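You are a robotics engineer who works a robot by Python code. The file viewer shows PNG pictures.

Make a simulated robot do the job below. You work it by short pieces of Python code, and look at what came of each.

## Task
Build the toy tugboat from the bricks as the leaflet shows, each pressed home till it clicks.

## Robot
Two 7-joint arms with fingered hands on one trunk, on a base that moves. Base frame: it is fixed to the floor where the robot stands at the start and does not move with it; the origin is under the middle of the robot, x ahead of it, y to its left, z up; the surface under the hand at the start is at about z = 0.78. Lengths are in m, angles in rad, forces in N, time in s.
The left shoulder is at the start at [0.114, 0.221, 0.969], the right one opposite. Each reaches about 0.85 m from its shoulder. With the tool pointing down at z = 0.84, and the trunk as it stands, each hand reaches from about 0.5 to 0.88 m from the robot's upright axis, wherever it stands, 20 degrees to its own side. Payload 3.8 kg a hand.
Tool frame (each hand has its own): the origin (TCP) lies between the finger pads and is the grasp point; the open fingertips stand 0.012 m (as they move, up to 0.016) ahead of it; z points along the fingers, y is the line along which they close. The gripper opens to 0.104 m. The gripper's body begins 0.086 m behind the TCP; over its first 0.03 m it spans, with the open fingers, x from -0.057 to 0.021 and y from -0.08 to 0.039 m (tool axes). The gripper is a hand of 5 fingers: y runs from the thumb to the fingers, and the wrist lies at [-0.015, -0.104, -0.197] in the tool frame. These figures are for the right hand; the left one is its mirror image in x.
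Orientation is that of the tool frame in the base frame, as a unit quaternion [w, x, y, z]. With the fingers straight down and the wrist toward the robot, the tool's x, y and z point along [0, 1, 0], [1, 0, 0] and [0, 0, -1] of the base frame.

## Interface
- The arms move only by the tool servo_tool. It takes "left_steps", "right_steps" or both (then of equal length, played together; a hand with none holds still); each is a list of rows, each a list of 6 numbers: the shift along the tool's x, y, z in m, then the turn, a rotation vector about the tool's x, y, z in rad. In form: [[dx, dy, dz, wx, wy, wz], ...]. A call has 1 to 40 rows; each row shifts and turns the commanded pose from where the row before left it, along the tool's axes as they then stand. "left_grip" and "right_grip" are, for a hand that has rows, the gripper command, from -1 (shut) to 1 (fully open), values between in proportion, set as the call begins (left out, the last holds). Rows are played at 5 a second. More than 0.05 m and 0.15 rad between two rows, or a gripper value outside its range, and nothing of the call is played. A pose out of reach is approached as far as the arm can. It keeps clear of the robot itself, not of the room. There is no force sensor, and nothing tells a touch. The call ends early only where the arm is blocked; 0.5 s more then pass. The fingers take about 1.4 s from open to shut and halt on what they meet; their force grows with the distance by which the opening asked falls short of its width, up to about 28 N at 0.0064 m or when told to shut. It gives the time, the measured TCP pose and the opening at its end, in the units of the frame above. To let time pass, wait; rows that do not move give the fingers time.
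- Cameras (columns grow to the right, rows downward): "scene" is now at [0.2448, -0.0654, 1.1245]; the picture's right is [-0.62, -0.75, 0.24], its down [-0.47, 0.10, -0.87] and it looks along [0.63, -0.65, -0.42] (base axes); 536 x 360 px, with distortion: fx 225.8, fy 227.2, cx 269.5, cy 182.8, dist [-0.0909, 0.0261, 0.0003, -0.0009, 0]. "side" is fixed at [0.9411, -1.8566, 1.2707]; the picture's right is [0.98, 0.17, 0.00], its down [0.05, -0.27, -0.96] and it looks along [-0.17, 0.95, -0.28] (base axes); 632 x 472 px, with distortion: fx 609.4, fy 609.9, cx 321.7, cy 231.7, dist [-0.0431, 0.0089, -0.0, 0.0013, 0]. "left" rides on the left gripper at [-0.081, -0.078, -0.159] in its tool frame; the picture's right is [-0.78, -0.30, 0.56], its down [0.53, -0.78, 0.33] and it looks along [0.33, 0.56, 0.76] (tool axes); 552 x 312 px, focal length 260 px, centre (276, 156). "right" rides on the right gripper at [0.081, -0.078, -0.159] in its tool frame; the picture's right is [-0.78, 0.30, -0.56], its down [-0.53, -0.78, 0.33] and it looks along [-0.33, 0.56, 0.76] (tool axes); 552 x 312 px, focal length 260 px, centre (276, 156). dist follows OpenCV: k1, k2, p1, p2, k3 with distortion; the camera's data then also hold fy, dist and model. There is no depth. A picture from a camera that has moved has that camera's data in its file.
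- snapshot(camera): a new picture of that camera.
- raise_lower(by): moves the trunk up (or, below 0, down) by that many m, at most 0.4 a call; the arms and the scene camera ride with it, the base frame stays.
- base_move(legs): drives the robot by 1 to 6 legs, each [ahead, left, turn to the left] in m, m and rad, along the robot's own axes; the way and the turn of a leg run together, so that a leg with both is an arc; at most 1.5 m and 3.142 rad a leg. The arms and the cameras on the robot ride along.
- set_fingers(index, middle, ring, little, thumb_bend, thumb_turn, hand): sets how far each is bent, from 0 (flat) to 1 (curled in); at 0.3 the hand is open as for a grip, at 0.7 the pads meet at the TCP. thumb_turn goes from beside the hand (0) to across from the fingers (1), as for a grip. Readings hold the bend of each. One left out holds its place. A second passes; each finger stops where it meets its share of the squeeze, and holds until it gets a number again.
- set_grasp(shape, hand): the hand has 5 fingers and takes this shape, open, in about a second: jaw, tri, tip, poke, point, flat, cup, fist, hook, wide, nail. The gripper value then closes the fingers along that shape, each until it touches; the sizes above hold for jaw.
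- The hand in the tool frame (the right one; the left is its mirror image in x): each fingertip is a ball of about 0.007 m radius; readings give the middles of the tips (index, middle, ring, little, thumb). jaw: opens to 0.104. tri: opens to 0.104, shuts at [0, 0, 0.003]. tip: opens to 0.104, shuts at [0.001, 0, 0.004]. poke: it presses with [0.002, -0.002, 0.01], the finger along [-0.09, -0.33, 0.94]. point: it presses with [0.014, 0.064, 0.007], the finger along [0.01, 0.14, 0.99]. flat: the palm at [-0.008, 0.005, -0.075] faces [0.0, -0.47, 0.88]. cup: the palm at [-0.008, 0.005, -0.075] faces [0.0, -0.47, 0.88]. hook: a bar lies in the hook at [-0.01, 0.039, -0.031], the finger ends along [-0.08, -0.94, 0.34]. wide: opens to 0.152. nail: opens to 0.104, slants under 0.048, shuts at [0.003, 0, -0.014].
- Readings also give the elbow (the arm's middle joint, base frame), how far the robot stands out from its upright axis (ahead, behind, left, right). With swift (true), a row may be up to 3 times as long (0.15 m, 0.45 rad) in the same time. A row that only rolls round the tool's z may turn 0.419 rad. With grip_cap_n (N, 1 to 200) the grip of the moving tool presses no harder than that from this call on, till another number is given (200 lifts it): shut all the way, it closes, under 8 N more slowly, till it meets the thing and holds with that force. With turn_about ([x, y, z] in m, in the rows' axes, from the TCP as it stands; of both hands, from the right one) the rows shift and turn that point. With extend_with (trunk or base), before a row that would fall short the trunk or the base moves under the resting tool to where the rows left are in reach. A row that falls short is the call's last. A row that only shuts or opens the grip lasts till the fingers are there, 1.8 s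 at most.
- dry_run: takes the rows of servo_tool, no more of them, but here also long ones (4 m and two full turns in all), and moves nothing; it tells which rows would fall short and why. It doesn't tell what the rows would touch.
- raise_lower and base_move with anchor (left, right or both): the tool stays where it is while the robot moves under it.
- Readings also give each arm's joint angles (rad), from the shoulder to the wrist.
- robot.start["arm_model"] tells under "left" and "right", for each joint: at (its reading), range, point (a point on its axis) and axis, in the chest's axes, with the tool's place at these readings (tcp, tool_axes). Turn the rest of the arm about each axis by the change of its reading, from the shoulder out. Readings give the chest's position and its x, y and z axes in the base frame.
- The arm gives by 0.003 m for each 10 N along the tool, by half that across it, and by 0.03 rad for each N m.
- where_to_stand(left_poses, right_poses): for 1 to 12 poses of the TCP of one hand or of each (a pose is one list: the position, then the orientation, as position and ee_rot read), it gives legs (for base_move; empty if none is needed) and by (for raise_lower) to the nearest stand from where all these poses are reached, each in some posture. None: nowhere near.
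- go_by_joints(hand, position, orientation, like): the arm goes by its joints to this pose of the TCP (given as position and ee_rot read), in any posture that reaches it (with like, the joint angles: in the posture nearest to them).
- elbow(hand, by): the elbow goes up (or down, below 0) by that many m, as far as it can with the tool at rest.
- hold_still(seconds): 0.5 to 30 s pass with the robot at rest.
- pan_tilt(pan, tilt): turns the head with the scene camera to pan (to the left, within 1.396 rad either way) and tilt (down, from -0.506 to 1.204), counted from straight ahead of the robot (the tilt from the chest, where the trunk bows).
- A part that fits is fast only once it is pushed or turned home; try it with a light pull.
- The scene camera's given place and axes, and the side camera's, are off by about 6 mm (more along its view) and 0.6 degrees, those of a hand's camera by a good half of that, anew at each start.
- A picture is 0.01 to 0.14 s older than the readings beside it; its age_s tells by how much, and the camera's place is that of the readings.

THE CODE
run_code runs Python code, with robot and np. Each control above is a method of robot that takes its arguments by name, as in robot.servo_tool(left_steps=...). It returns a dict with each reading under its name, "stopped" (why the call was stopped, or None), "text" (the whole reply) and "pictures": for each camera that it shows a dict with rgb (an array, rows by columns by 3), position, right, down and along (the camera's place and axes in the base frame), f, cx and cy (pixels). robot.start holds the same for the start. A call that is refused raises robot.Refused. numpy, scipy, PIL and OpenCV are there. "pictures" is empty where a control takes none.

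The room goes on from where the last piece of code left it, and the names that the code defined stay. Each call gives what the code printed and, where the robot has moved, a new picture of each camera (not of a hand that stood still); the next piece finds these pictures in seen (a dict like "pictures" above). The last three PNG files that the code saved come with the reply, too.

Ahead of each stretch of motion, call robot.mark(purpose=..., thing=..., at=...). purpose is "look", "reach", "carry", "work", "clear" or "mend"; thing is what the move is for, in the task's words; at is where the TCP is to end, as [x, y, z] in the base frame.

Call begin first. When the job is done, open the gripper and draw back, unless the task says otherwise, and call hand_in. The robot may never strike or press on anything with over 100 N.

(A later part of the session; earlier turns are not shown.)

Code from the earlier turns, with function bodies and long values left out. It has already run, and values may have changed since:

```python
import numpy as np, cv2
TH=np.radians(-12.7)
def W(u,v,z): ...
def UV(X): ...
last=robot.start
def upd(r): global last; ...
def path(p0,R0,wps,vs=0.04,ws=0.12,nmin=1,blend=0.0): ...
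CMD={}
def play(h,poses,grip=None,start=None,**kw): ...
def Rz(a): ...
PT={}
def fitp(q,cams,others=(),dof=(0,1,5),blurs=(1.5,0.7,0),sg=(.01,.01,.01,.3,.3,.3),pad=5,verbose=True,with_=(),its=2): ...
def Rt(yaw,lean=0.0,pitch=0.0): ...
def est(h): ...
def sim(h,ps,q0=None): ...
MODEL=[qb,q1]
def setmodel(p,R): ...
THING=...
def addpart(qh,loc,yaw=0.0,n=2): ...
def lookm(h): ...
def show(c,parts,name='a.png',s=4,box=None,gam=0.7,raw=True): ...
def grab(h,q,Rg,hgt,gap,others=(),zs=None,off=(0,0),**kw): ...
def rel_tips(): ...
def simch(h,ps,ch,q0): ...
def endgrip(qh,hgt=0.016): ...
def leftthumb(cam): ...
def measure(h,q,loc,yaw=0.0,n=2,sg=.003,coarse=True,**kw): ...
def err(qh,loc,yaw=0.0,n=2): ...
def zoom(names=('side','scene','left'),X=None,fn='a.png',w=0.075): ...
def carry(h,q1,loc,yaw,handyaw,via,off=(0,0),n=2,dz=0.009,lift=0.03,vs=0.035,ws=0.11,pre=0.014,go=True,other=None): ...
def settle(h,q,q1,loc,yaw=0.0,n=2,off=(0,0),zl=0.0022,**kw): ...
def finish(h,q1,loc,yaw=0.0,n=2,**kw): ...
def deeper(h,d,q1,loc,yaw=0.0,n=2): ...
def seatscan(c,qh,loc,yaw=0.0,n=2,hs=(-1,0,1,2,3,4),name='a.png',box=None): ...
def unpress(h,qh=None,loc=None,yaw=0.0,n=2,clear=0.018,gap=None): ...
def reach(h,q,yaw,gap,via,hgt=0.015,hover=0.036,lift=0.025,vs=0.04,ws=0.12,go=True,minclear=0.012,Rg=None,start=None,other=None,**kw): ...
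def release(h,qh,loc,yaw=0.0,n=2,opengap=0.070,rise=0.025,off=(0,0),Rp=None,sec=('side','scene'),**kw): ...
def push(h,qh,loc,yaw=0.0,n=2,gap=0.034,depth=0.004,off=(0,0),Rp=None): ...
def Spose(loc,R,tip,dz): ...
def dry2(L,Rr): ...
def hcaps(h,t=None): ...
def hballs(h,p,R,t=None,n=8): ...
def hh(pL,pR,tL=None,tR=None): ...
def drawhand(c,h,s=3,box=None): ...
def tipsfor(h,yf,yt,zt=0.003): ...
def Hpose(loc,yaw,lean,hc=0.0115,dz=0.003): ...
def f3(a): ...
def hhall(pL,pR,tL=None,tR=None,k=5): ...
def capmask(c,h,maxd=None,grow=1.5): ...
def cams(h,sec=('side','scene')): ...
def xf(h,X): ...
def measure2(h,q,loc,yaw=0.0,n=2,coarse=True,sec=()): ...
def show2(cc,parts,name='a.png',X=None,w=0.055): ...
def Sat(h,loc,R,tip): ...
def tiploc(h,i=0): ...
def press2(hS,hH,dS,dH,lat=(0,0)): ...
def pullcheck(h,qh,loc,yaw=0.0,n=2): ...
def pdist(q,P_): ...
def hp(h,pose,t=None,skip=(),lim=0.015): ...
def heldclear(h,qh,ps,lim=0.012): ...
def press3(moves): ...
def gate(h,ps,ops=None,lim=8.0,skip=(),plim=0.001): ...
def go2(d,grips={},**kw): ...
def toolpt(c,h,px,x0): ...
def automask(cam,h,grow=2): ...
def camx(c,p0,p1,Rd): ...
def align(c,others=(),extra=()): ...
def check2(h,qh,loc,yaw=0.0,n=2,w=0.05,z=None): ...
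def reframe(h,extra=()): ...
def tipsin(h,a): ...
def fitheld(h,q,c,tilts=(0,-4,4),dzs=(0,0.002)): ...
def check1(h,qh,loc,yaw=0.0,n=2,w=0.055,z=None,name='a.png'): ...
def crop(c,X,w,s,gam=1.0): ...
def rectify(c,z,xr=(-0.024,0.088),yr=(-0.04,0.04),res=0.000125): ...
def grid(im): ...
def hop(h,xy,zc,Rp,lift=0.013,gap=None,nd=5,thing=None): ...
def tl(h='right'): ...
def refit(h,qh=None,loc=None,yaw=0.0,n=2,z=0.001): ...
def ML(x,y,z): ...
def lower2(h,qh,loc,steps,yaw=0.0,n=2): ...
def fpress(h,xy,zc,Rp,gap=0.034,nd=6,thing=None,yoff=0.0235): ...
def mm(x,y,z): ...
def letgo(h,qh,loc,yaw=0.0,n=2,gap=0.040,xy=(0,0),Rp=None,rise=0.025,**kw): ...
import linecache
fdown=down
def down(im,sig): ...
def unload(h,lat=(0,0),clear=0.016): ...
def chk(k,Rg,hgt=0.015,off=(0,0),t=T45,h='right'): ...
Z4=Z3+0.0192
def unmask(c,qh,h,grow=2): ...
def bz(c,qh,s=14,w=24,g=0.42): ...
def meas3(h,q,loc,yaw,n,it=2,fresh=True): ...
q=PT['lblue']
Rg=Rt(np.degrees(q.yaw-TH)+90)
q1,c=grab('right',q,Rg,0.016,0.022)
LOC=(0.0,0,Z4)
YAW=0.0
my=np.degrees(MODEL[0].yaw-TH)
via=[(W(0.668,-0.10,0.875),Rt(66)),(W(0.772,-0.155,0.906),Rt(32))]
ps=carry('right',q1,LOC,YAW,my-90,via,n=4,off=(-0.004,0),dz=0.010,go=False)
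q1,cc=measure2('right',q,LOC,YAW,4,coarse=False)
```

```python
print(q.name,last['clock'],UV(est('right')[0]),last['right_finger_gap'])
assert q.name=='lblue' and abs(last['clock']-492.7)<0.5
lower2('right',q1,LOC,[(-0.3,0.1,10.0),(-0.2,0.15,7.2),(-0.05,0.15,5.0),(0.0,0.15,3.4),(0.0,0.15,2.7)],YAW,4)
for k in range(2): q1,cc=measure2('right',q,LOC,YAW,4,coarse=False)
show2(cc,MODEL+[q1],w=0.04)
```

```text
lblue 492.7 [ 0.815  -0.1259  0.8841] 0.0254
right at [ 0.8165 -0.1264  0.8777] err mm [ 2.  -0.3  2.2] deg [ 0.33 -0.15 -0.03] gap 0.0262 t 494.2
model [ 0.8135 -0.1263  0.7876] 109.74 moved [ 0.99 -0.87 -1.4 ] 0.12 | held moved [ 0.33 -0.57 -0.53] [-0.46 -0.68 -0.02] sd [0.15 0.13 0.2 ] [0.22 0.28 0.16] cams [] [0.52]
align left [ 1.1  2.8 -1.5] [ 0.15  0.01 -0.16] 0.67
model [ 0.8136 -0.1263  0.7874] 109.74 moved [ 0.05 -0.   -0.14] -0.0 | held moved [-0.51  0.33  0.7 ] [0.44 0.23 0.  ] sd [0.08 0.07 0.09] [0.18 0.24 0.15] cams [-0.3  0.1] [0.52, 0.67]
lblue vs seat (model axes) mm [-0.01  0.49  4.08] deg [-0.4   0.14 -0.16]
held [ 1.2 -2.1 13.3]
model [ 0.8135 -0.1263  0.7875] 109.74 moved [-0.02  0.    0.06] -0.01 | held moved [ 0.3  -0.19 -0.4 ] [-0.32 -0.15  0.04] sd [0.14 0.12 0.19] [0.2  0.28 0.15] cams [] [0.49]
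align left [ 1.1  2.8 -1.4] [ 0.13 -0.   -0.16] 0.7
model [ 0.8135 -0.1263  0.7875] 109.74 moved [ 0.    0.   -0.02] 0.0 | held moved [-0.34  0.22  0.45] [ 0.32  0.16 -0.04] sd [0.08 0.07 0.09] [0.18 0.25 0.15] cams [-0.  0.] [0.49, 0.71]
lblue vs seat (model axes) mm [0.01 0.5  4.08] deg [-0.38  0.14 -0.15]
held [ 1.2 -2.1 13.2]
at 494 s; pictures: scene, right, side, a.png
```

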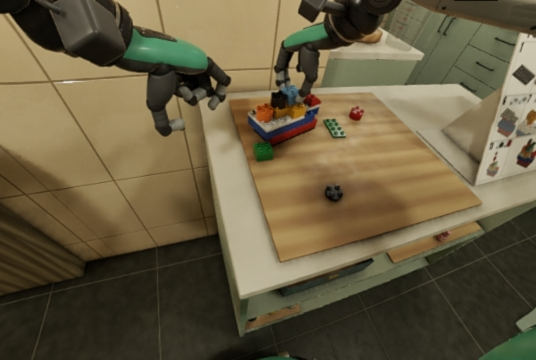

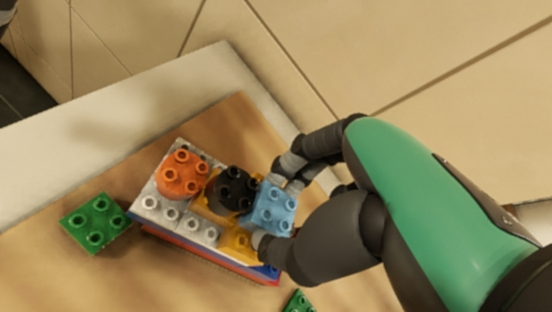

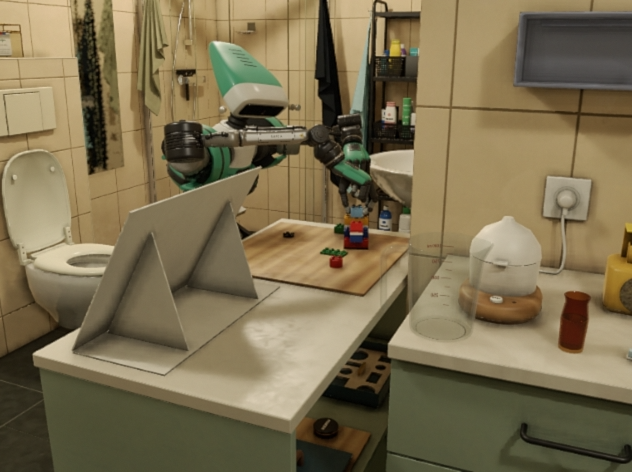

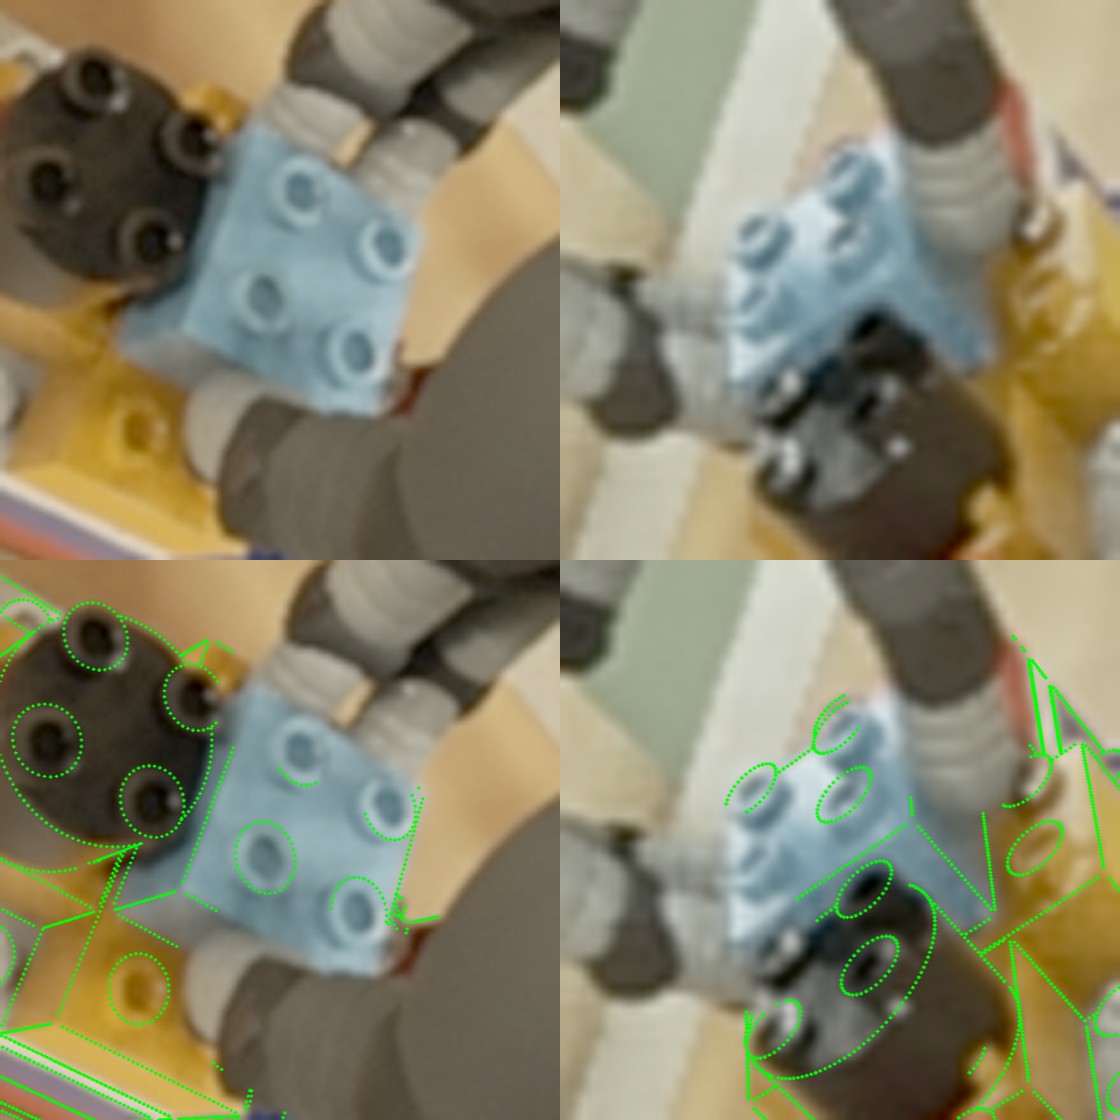

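```python
CMD['right']=(CMD['right'][0],CMD['right'][1])
cc=letgo('right',q1,LOC,YAW,4,gap=0.041,Rp=Rt(19.7));cc=check2('right',q1,LOC,YAW,4,w=0.04,z=0.003)
```

```text
right at [ 0.79   -0.1343  0.9034] err mm [1.8 1.  1.3] deg [0.   0.   0.38] gap 0.04 t 496.8
model [ 0.8124 -0.1261  0.7892] 109.47 moved [ 0.05  0.06 -0.11] 0.06 | held moved [-0.59  0.39  1.47] [ 1.87 -1.32  0.16] sd [0.15 0.11 0.24] [0.18 0.2  0.15] cams [] [0.53]
lblue vs seat (model axes) mm [0.74 0.18 4.58] deg [-1.87 -1.32  0.1 ]
0 [  7.4  -1.6 110. ]
1 [ -8.7  -1.  110. ]
4 [ -0.7  55.7 111.1]
align left [ 2.3  3.1 -3. ] [ 0.13 -0.05  0.12] 0.69
model [ 0.8125 -0.1262  0.7889] 109.44 moved [ 0.13  0.03 -0.36] 0.03 | held moved [-0.04 -0.15  0.24] [ 0.57 -0.48 -0.11] sd [0.06 0.05 0.07] [0.13 0.14 0.12] cams [-0.7  0.3] [0.57, 0.69]
lblue vs seat (model axes) mm [-0.05  0.12  3.61] deg [-0.64 -0.37 -0.14]
at 497 s; pictures: scene, right, side, a.png
```

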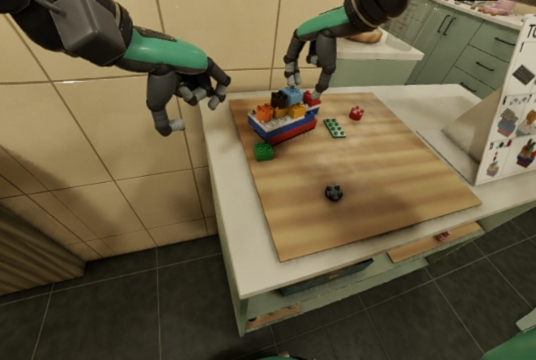

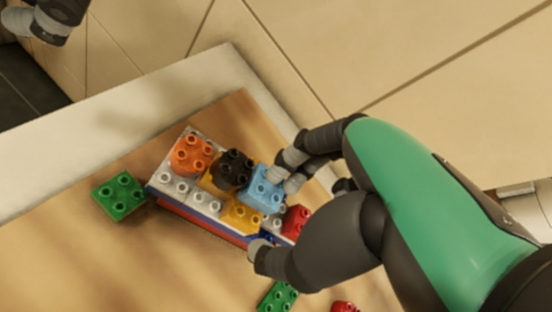

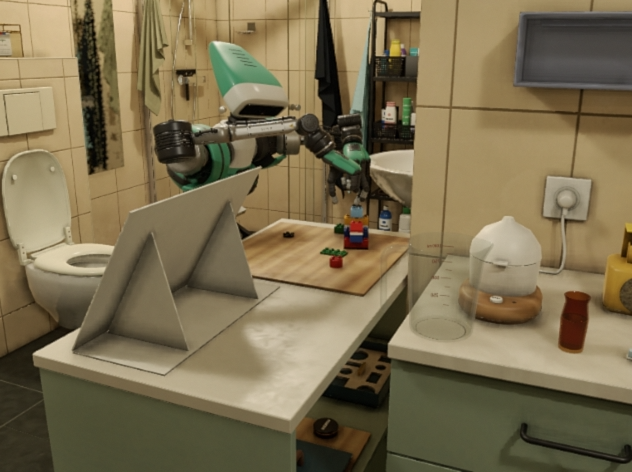

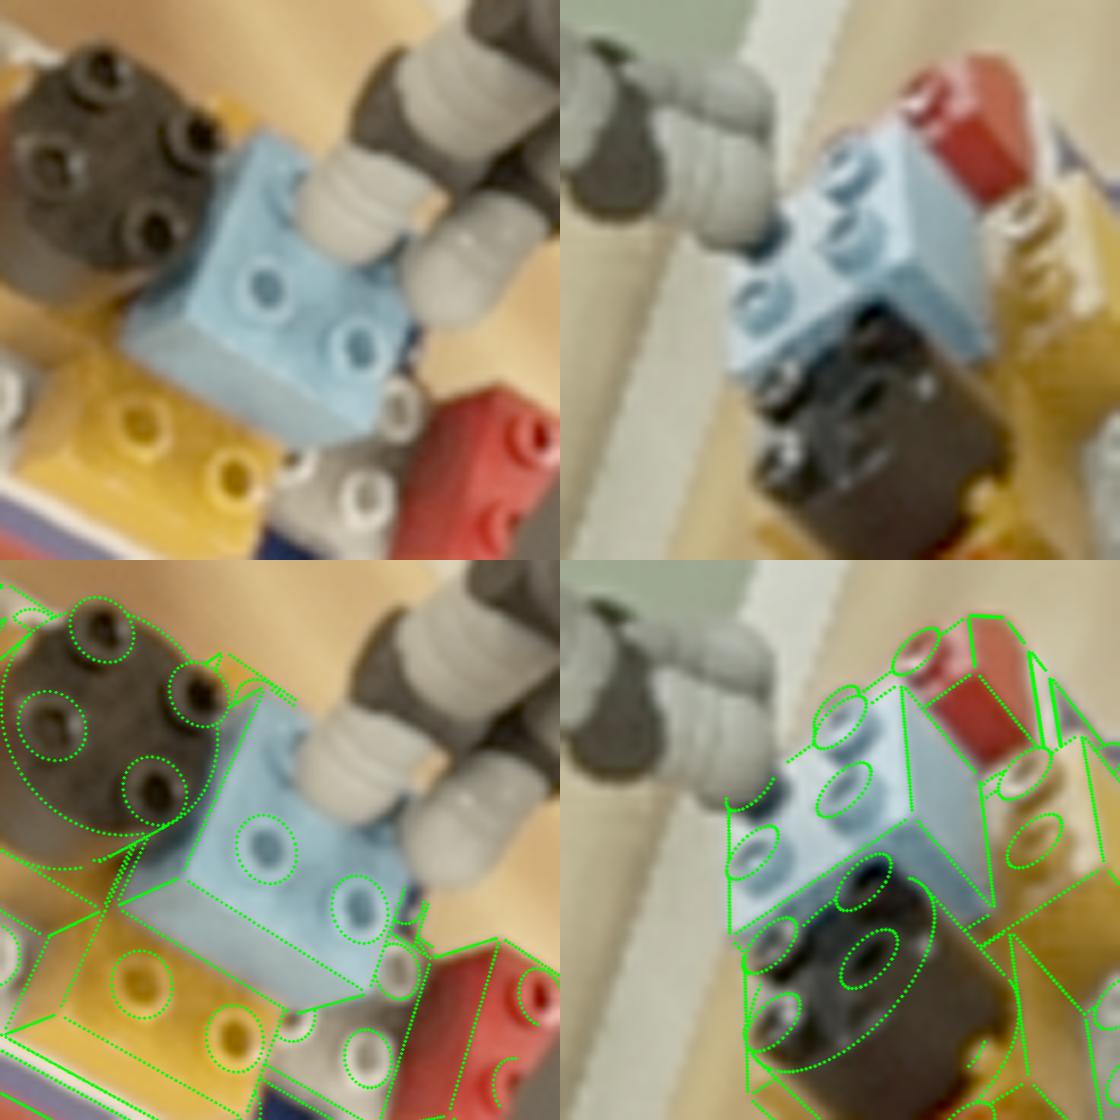

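```python
fdown('right',q1,LOC,14.5,xy=(0,0),ballh=8.5)
c=lookm('right');seatscan(c,q1,LOC,YAW,4,name='b.png');cc=check2('right',q1,LOC,YAW,4,w=0.04,z=0.001)
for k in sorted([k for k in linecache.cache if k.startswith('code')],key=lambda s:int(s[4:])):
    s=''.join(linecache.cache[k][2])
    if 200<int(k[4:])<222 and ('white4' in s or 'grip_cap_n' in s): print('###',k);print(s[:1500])
```

```text
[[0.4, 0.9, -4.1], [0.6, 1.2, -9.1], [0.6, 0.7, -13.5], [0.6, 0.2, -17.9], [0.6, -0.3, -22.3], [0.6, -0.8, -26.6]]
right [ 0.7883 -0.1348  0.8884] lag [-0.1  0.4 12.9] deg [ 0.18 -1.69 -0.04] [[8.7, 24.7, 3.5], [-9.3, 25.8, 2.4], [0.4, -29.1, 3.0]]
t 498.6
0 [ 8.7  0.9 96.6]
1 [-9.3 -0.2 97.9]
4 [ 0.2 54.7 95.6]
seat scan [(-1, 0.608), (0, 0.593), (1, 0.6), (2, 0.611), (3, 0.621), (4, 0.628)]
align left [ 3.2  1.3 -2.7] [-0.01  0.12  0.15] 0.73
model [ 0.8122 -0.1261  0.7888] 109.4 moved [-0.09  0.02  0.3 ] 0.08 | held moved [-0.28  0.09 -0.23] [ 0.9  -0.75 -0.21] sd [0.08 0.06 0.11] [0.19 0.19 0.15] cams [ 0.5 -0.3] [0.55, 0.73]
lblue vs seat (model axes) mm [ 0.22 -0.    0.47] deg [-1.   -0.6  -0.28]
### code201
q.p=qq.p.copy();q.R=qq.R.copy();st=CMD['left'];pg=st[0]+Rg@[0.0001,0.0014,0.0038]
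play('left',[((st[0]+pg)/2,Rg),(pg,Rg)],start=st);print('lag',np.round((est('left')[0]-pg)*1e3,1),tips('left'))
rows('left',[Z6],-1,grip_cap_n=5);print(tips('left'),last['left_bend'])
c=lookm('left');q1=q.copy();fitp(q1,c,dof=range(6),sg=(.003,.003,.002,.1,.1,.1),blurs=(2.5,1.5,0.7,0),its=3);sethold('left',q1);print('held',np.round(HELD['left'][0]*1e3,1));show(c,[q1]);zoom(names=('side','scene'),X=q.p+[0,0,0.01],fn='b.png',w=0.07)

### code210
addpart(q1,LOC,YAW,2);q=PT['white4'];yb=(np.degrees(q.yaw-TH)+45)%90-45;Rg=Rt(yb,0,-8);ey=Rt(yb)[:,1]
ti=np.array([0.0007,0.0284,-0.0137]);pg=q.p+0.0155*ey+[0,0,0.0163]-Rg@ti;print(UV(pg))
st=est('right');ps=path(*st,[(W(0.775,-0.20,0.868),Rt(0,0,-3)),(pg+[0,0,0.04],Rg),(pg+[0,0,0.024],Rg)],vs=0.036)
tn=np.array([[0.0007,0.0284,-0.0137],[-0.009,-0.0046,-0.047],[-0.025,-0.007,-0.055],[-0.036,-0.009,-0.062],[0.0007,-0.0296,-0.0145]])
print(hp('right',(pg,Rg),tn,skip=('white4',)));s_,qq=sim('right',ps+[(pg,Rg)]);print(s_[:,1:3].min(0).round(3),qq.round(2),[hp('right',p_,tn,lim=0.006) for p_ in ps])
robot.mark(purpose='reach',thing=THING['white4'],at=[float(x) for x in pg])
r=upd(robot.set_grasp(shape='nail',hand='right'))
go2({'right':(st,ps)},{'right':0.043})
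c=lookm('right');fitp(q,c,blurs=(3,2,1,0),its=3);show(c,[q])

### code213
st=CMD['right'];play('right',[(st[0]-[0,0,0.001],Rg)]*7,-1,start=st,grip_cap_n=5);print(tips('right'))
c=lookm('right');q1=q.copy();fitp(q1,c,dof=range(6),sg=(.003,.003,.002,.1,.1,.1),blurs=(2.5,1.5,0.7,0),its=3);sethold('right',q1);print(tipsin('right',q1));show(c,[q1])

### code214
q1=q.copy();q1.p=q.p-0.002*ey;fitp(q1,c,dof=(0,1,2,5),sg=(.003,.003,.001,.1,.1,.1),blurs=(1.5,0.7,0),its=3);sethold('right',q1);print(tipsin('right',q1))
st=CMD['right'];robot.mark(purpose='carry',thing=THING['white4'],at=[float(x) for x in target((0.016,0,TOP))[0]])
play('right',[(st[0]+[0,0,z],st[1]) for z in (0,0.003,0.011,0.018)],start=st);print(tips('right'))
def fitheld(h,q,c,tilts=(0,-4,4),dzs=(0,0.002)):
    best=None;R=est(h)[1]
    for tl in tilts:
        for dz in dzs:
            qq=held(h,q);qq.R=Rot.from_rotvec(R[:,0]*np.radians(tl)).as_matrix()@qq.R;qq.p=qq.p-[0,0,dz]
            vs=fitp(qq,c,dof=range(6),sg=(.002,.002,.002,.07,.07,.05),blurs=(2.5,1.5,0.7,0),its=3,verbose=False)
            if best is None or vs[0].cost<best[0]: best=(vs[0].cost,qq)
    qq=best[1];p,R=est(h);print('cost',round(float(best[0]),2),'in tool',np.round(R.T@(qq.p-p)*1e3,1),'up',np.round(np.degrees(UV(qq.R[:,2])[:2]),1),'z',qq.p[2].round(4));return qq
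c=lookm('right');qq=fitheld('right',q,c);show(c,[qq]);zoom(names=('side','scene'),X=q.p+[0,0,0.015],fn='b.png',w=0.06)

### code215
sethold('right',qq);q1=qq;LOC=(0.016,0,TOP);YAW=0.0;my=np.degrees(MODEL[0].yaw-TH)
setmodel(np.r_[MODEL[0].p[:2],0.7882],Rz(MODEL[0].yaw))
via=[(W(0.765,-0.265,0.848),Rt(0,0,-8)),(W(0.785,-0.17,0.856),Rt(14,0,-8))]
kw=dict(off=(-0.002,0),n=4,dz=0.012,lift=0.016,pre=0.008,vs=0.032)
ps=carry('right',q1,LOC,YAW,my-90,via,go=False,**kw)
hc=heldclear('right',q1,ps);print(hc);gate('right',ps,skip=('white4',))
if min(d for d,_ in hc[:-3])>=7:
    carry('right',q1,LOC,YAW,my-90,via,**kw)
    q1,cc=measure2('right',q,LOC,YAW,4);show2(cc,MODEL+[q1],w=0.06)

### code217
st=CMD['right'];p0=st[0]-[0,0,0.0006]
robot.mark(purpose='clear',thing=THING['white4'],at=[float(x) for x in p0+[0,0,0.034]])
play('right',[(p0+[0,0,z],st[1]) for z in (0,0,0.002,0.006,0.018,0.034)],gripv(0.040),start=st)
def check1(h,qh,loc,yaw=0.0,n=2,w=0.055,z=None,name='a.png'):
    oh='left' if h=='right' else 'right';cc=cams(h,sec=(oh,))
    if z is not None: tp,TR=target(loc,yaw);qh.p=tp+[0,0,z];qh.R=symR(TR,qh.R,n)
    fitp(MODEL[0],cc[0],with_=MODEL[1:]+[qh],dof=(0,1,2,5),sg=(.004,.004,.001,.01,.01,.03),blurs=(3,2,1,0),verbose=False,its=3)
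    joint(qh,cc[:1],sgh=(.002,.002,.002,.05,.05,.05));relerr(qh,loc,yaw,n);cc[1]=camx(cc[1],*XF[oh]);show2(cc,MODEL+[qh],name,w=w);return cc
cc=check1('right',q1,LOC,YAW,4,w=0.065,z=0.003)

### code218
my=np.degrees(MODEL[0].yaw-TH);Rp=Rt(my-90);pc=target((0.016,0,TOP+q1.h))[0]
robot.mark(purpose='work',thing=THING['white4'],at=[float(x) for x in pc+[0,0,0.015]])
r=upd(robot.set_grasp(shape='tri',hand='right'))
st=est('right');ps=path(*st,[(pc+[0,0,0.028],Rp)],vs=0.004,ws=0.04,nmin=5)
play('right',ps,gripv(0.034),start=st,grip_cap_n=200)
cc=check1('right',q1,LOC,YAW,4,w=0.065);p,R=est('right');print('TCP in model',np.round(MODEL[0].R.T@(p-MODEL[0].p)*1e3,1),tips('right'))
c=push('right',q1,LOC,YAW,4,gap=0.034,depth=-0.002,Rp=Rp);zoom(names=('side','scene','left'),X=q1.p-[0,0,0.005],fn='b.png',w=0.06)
at 499 s; pictures: scene, right, side, b.png, a.png
```

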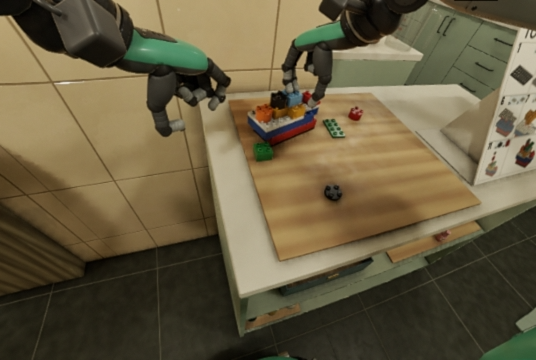

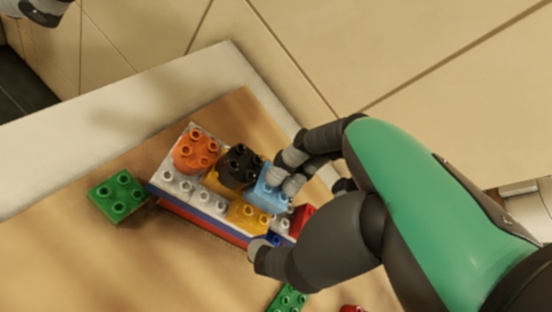

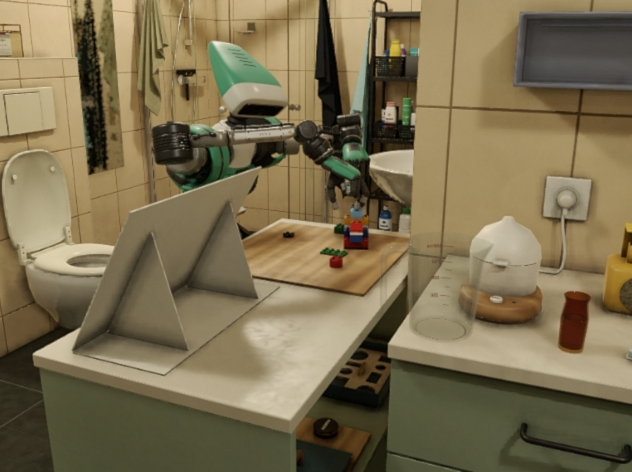

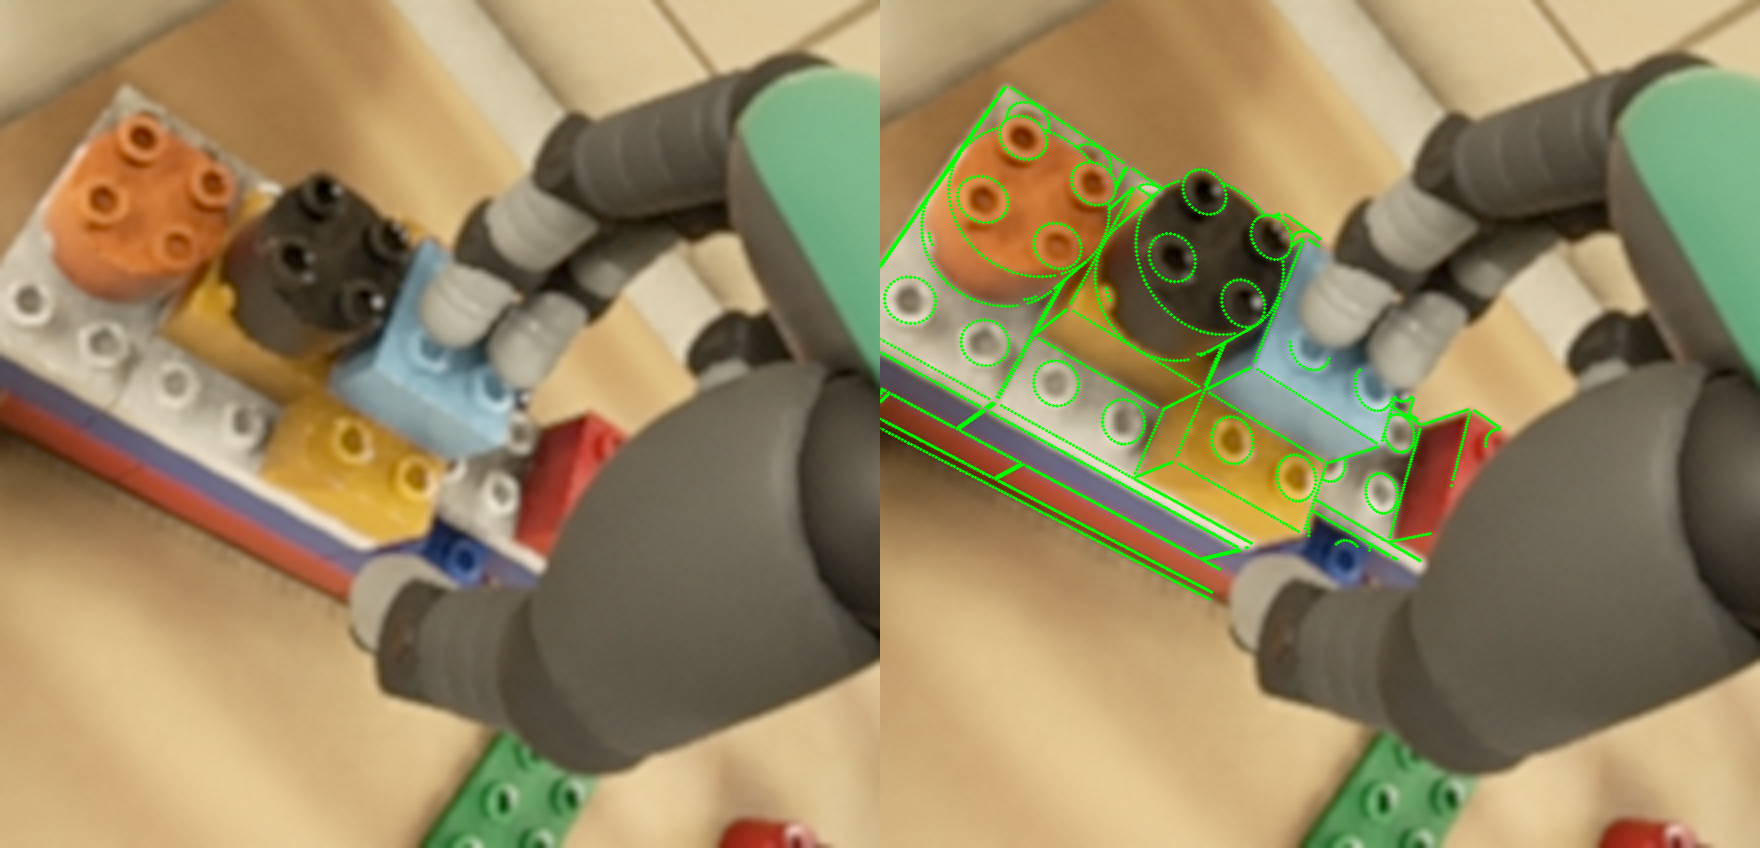

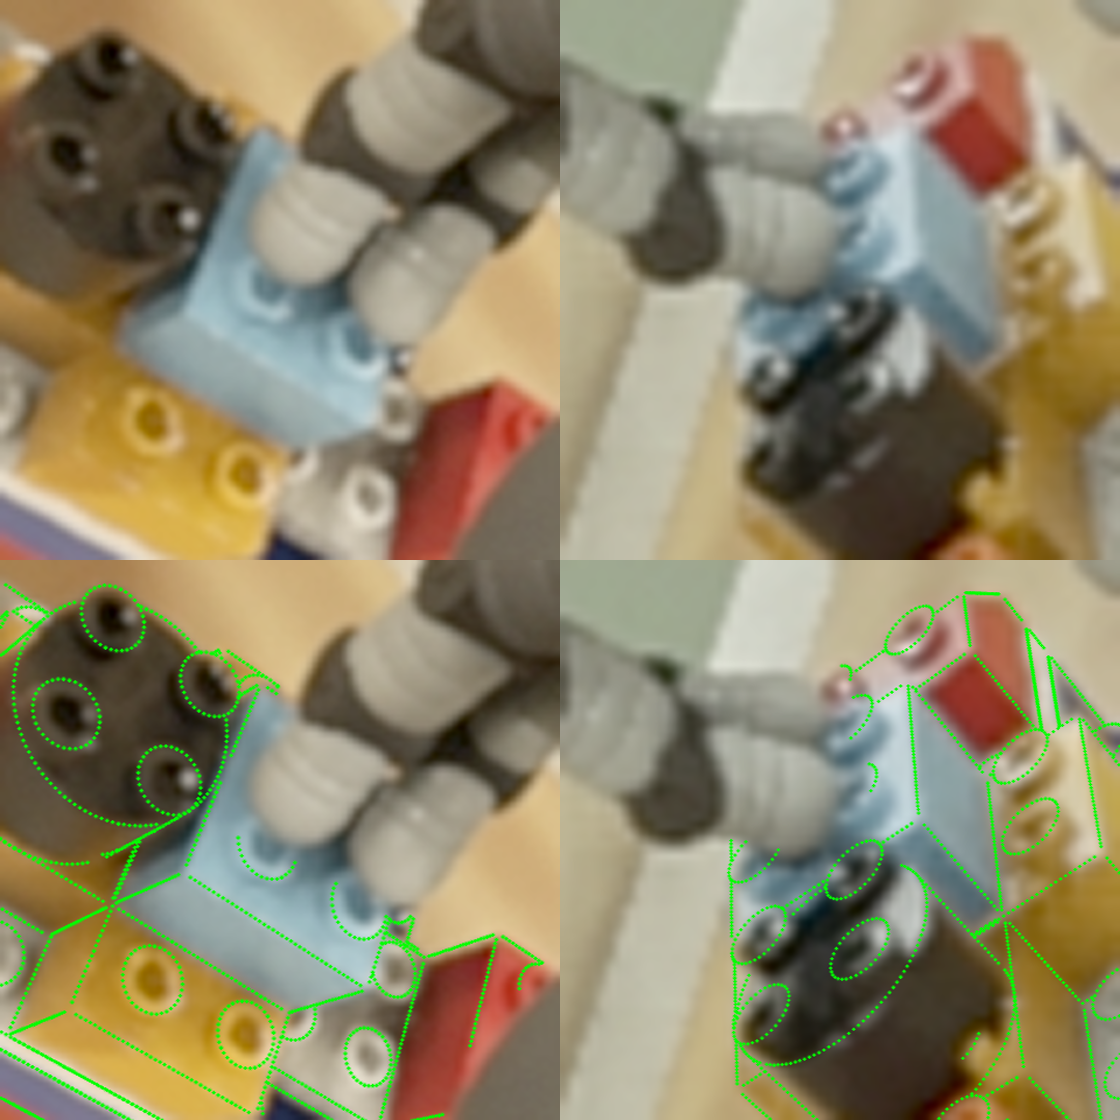

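```python
unload('right',(0,2.0),clear=0.022)
c=refit('right',q1,LOC,YAW,4,z=0);seatscan(c,q1,LOC,YAW,4,name='b.png');cc=check2('right',q1,LOC,YAW,4,w=0.04,z=0.001);addpart(q1,LOC,YAW,4);setmodel(np.r_[MODEL[0].p[:2],0.7885],Rz(MODEL[0].yaw))
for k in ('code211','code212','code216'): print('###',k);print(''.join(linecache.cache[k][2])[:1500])
q=PT['gplate'];print(UV(q.p),np.degrees(q.yaw-TH));yb=np.degrees(q.yaw-TH);Rg=Rt(yb,0,-8);ey=Rt(yb)[:,1]
ti=np.array([0.0007,0.0284,-0.0137]);pg=q.p+0.0155*ey+[0,0,0.0163]-Rg@ti
tn=np.array([[0.0007,0.0284,-0.0137],[-0.009,-0.0046,-0.047],[-0.025,-0.007,-0.055],[-0.036,-0.009,-0.062],[0.0007,-0.0296,-0.0145]])
for dz in (0,0.02,0.04,0.06): print(hp('right',(pg+[0,0,dz],Rg),tn,skip=('gplate',),lim=0.025))
```

```text
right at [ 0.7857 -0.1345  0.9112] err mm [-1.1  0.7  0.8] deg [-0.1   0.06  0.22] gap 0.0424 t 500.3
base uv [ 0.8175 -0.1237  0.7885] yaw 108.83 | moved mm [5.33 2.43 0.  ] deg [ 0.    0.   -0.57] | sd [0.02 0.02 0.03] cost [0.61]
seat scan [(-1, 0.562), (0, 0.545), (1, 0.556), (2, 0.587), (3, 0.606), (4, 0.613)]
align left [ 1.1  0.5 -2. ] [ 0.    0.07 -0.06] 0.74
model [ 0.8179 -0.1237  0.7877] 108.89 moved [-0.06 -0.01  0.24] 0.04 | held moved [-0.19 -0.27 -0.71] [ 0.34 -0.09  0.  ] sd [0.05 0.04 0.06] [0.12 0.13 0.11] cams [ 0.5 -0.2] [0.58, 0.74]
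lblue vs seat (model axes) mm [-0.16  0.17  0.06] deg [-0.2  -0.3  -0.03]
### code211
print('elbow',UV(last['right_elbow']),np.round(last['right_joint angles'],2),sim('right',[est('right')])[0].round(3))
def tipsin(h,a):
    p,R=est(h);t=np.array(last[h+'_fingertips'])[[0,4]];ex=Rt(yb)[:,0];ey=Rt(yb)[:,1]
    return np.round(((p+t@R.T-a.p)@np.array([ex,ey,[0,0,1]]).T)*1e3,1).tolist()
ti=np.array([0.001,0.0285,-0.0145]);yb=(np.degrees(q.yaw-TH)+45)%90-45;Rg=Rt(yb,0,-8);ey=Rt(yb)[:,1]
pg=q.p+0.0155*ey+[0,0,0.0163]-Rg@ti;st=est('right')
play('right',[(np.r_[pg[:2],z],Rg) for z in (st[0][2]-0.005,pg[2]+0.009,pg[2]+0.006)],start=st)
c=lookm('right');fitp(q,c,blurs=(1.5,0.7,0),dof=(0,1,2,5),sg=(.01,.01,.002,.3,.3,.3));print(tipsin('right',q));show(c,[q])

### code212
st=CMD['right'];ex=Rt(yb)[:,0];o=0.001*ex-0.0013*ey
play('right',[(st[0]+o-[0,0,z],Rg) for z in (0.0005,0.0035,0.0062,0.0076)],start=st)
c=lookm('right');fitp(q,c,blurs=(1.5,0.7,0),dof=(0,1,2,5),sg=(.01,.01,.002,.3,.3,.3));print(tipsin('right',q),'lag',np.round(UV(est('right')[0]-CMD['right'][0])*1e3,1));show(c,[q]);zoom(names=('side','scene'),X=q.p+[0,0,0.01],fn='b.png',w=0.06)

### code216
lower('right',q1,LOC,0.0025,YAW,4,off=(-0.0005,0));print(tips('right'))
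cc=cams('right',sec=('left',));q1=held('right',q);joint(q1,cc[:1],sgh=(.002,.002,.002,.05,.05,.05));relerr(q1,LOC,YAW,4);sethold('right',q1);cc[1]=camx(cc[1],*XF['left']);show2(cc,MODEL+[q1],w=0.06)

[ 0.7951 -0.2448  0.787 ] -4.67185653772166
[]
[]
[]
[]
at 500 s; pictures: scene, right, side, b.png, a.png
```

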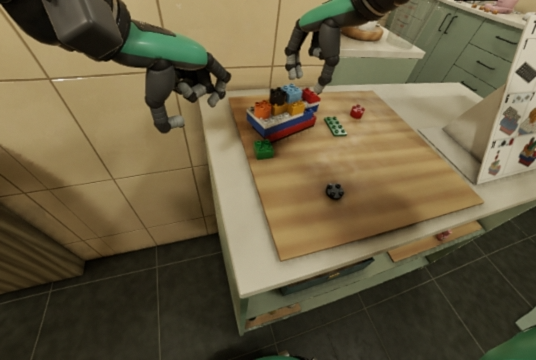

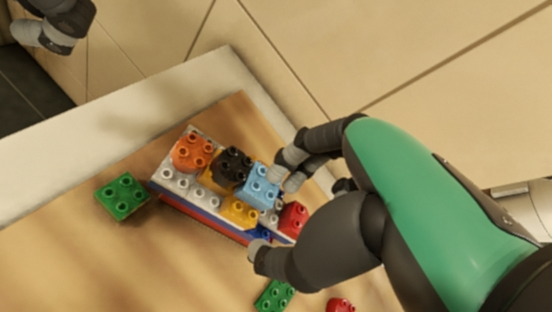

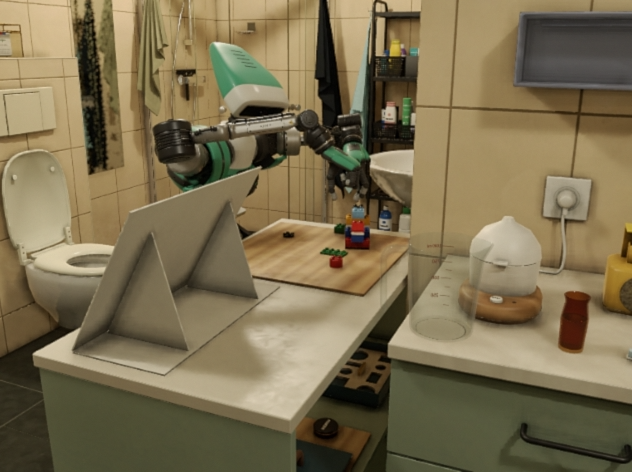

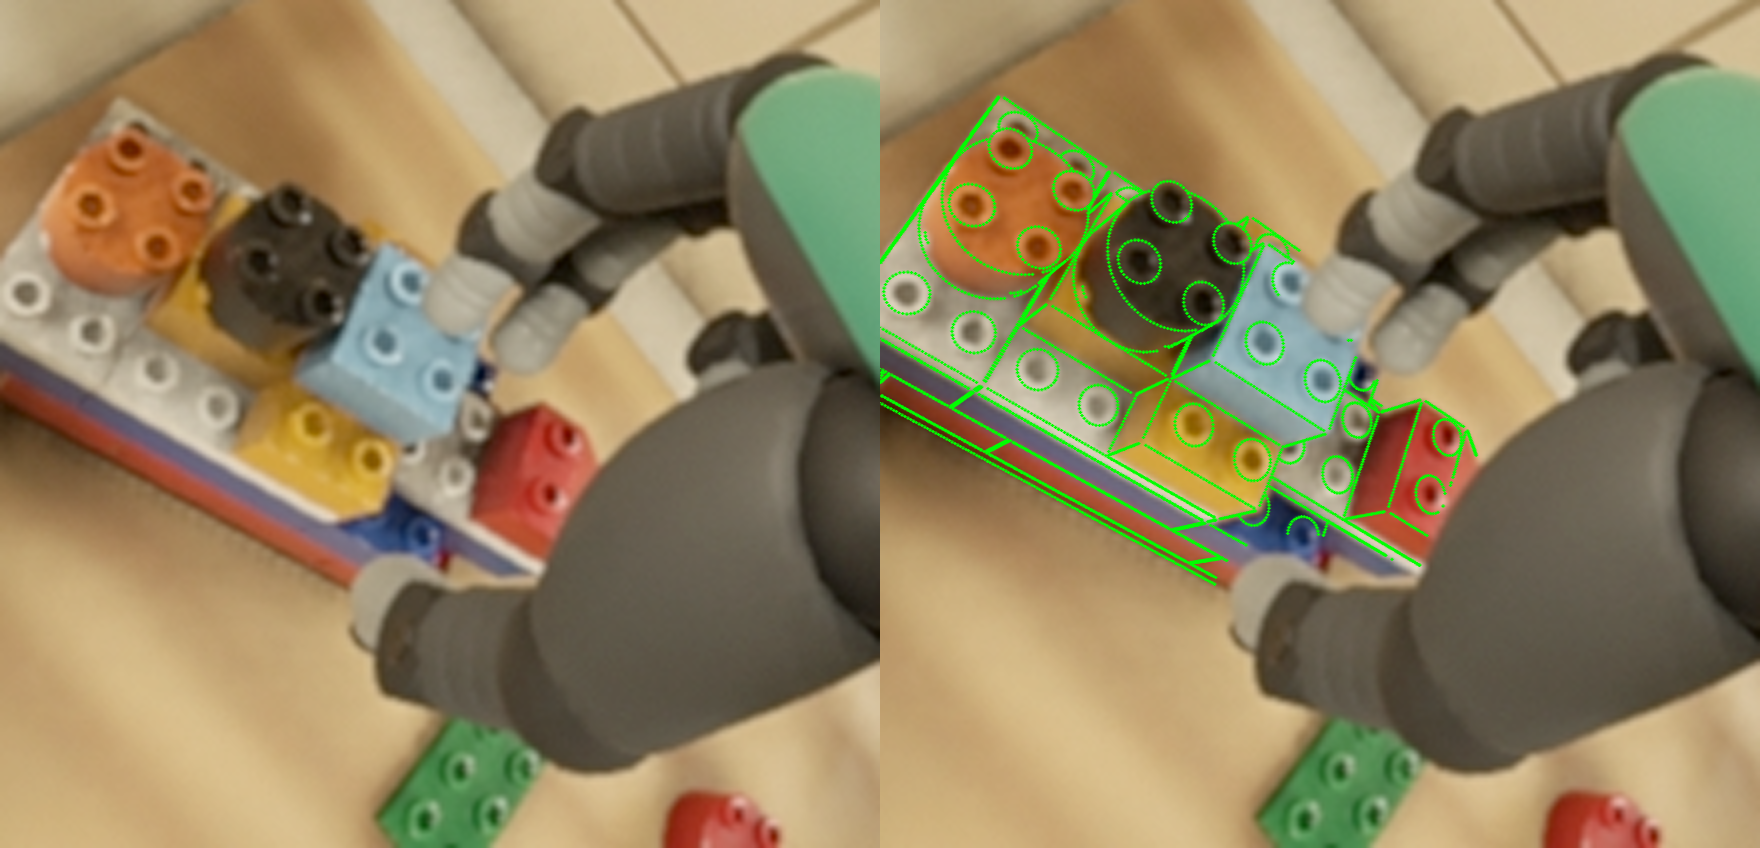

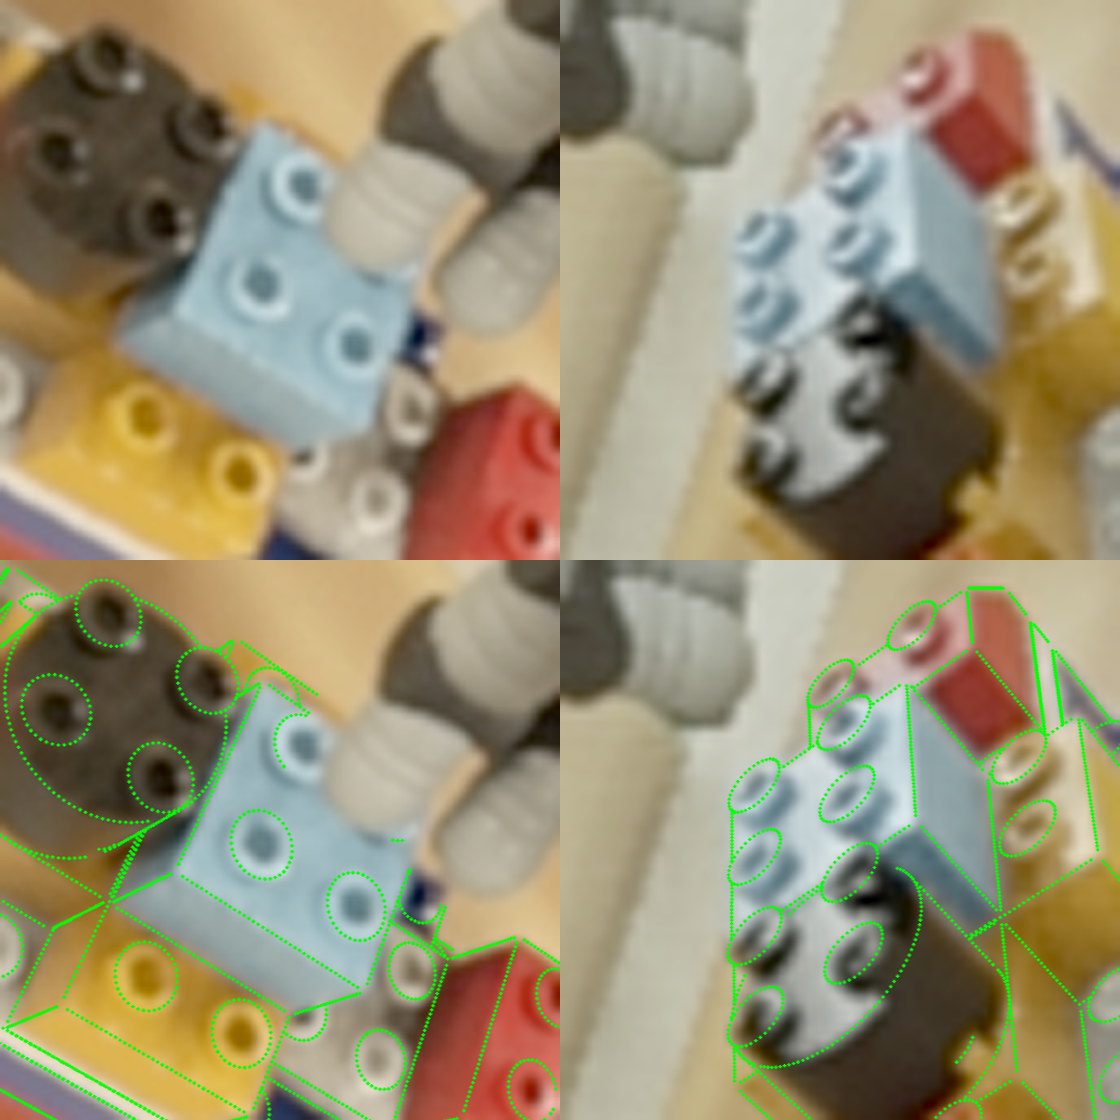

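```python
st=est('right');ps=path(*st,[(W(0.782,-0.195,0.90),Rt(8,0,-3)),(pg+[0,0,0.055],Rg),(pg+[0,0,0.024],Rg)],vs=0.032)
topen=tn.copy();topen[0]=[0,0.056,0.003];topen[4]=[0,-0.06,0.001]
s_,qq=sim('right',ps+[(pg,Rg)]);print(len(ps),s_[:,1:3].min(0).round(3),qq.round(2),[hp('right',p_,tn,lim=0.012)+(hp('right',p_,topen,lim=0.012) if i<5 else []) for i,p_ in enumerate(ps)])
robot.mark(purpose='reach',thing=THING['gplate'],at=[float(x) for x in pg])
r=upd(robot.set_grasp(shape='nail',hand='right'))
go2({'right':(st,ps)},{'right':0.043})
c=lookm('right');fitp(q,c,blurs=(3,2,1,0),its=3);show(c,[q]);print(tipsin('right',q))
```

```text
7 [0.176 0.193] [-0.6   1.71  0.91  2.08  1.   -0.92  0.93] [[], [], [], [], [], [], []]
right [ 0.7841 -0.244   0.8111] err [-0.3  0.6  1.3] [[0.8, 27.6, -14.5], [-9.2, -3.9, -47.5], [1.2, -28.2, -15.0]] 0.0429 t 503.7
gplate uv [ 0.7961 -0.2428  0.787 ] yaw -4.60 | moved mm [1.05 1.99 0.  ] deg [0.   0.   0.08] | sd [0.03 0.03 0.07] cost [0.51]
[[-1.3, 13.4, 42.4], [-1.0, -42.0, 35.0]]
at 504 s; pictures: scene, right, side, a.png
```

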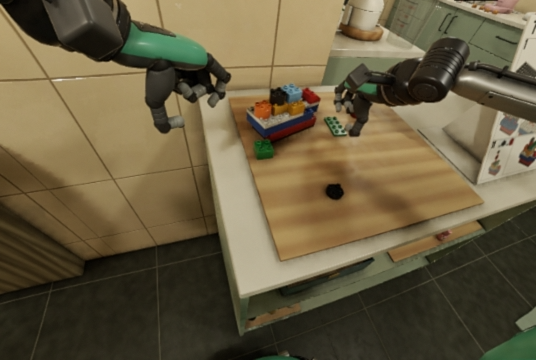

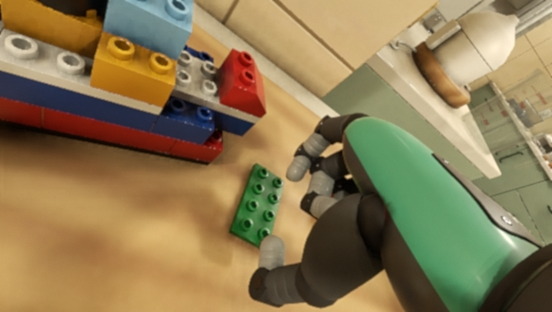

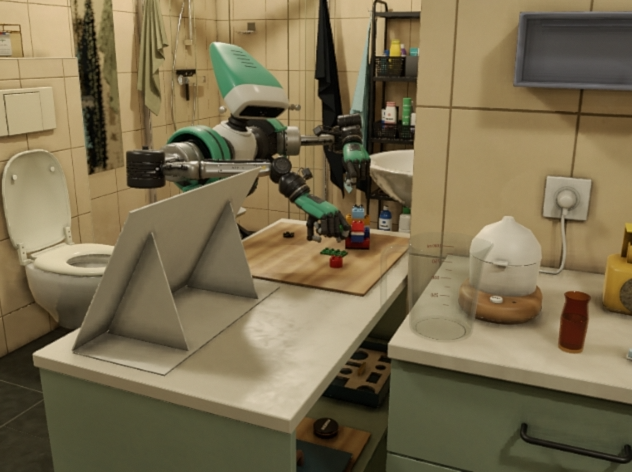

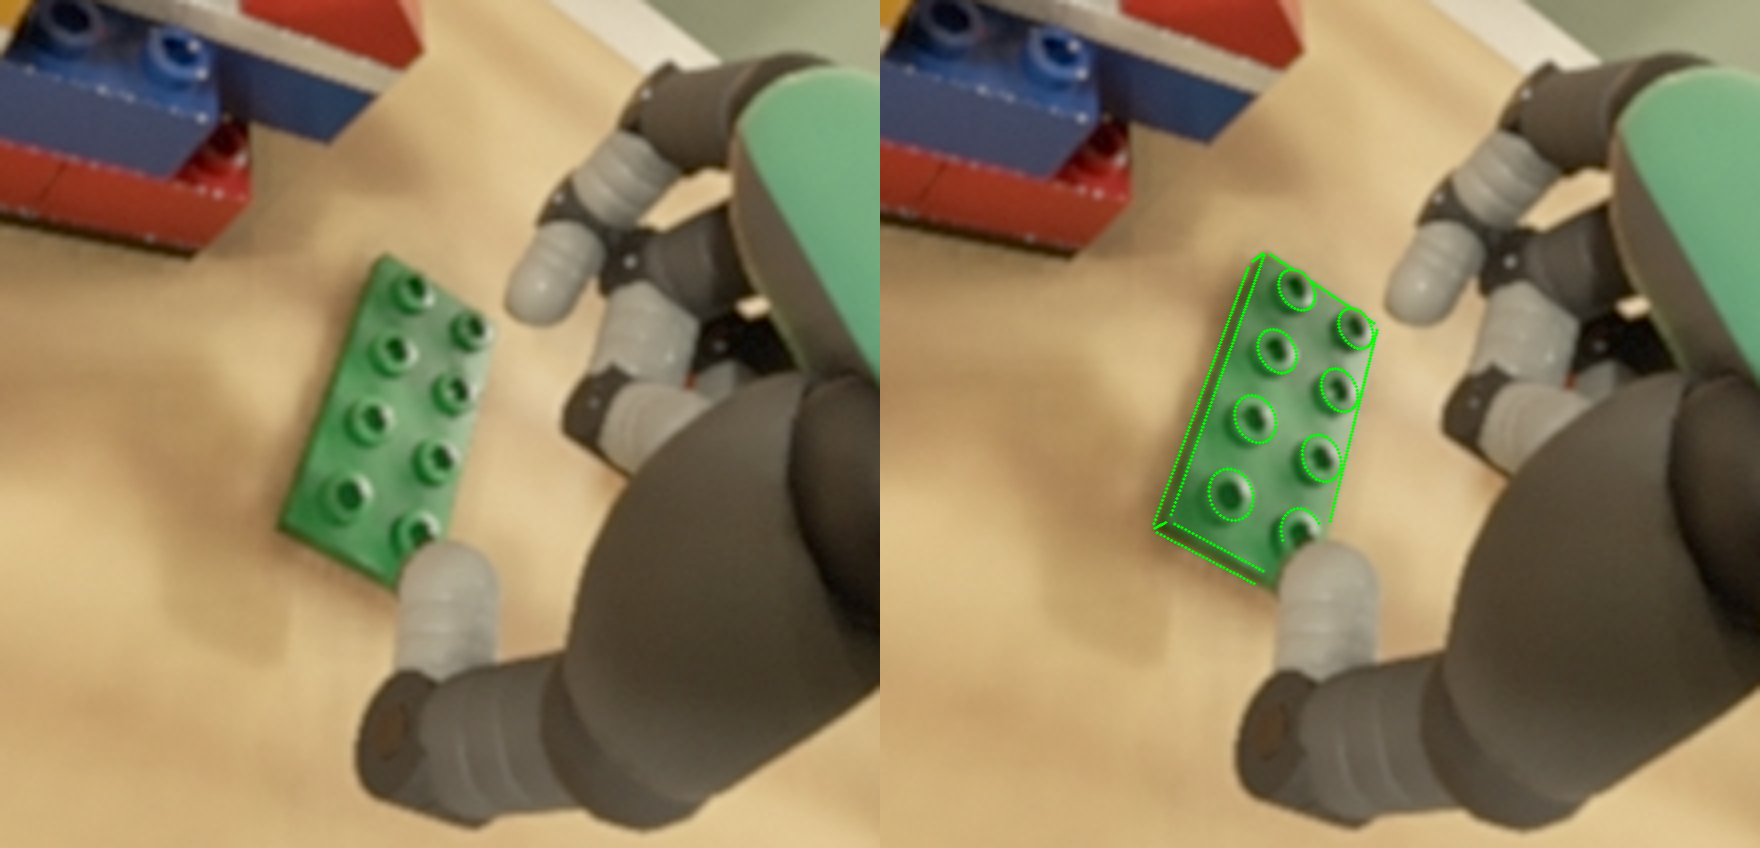

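```python
ti=np.array([0.001,0.028,-0.0145]);yb=np.degrees(q.yaw-TH);Rg=Rt(yb,0,-8);ey=Rt(yb)[:,1];ex=Rt(yb)[:,0]
pg=q.p+0.015*ey+[0,0,0.0163]-Rg@ti;st=est('right')
play('right',[(np.r_[pg[:2],z],Rg) for z in (st[0][2]-0.006,pg[2]+0.009,pg[2]+0.006)],start=st)
c=lookm('right');fitp(q,c,blurs=(1.5,0.7,0),dof=(0,1,2,5),sg=(.01,.01,.002,.3,.3,.3));print(tipsin('right',q));show(c,[q])
```

```text
right at [ 0.7871 -0.2428  0.7907] err mm [ 1.8  0.1 -0.3] deg [-0.08 -0.21 -0.  ] gap 0.0429 t 504.5
gplate uv [ 0.7947 -0.2426  0.7876] yaw -4.69 | moved mm [-1.42  0.15  0.62] deg [ 0.   0.  -0.1] | sd [0.09 0.11 0.14 0.08] cost [0.53]
[[-0.9, 15.7, 21.1], [-0.5, -39.6, 13.7]]
at 505 s; pictures: scene, right, side, a.png
```

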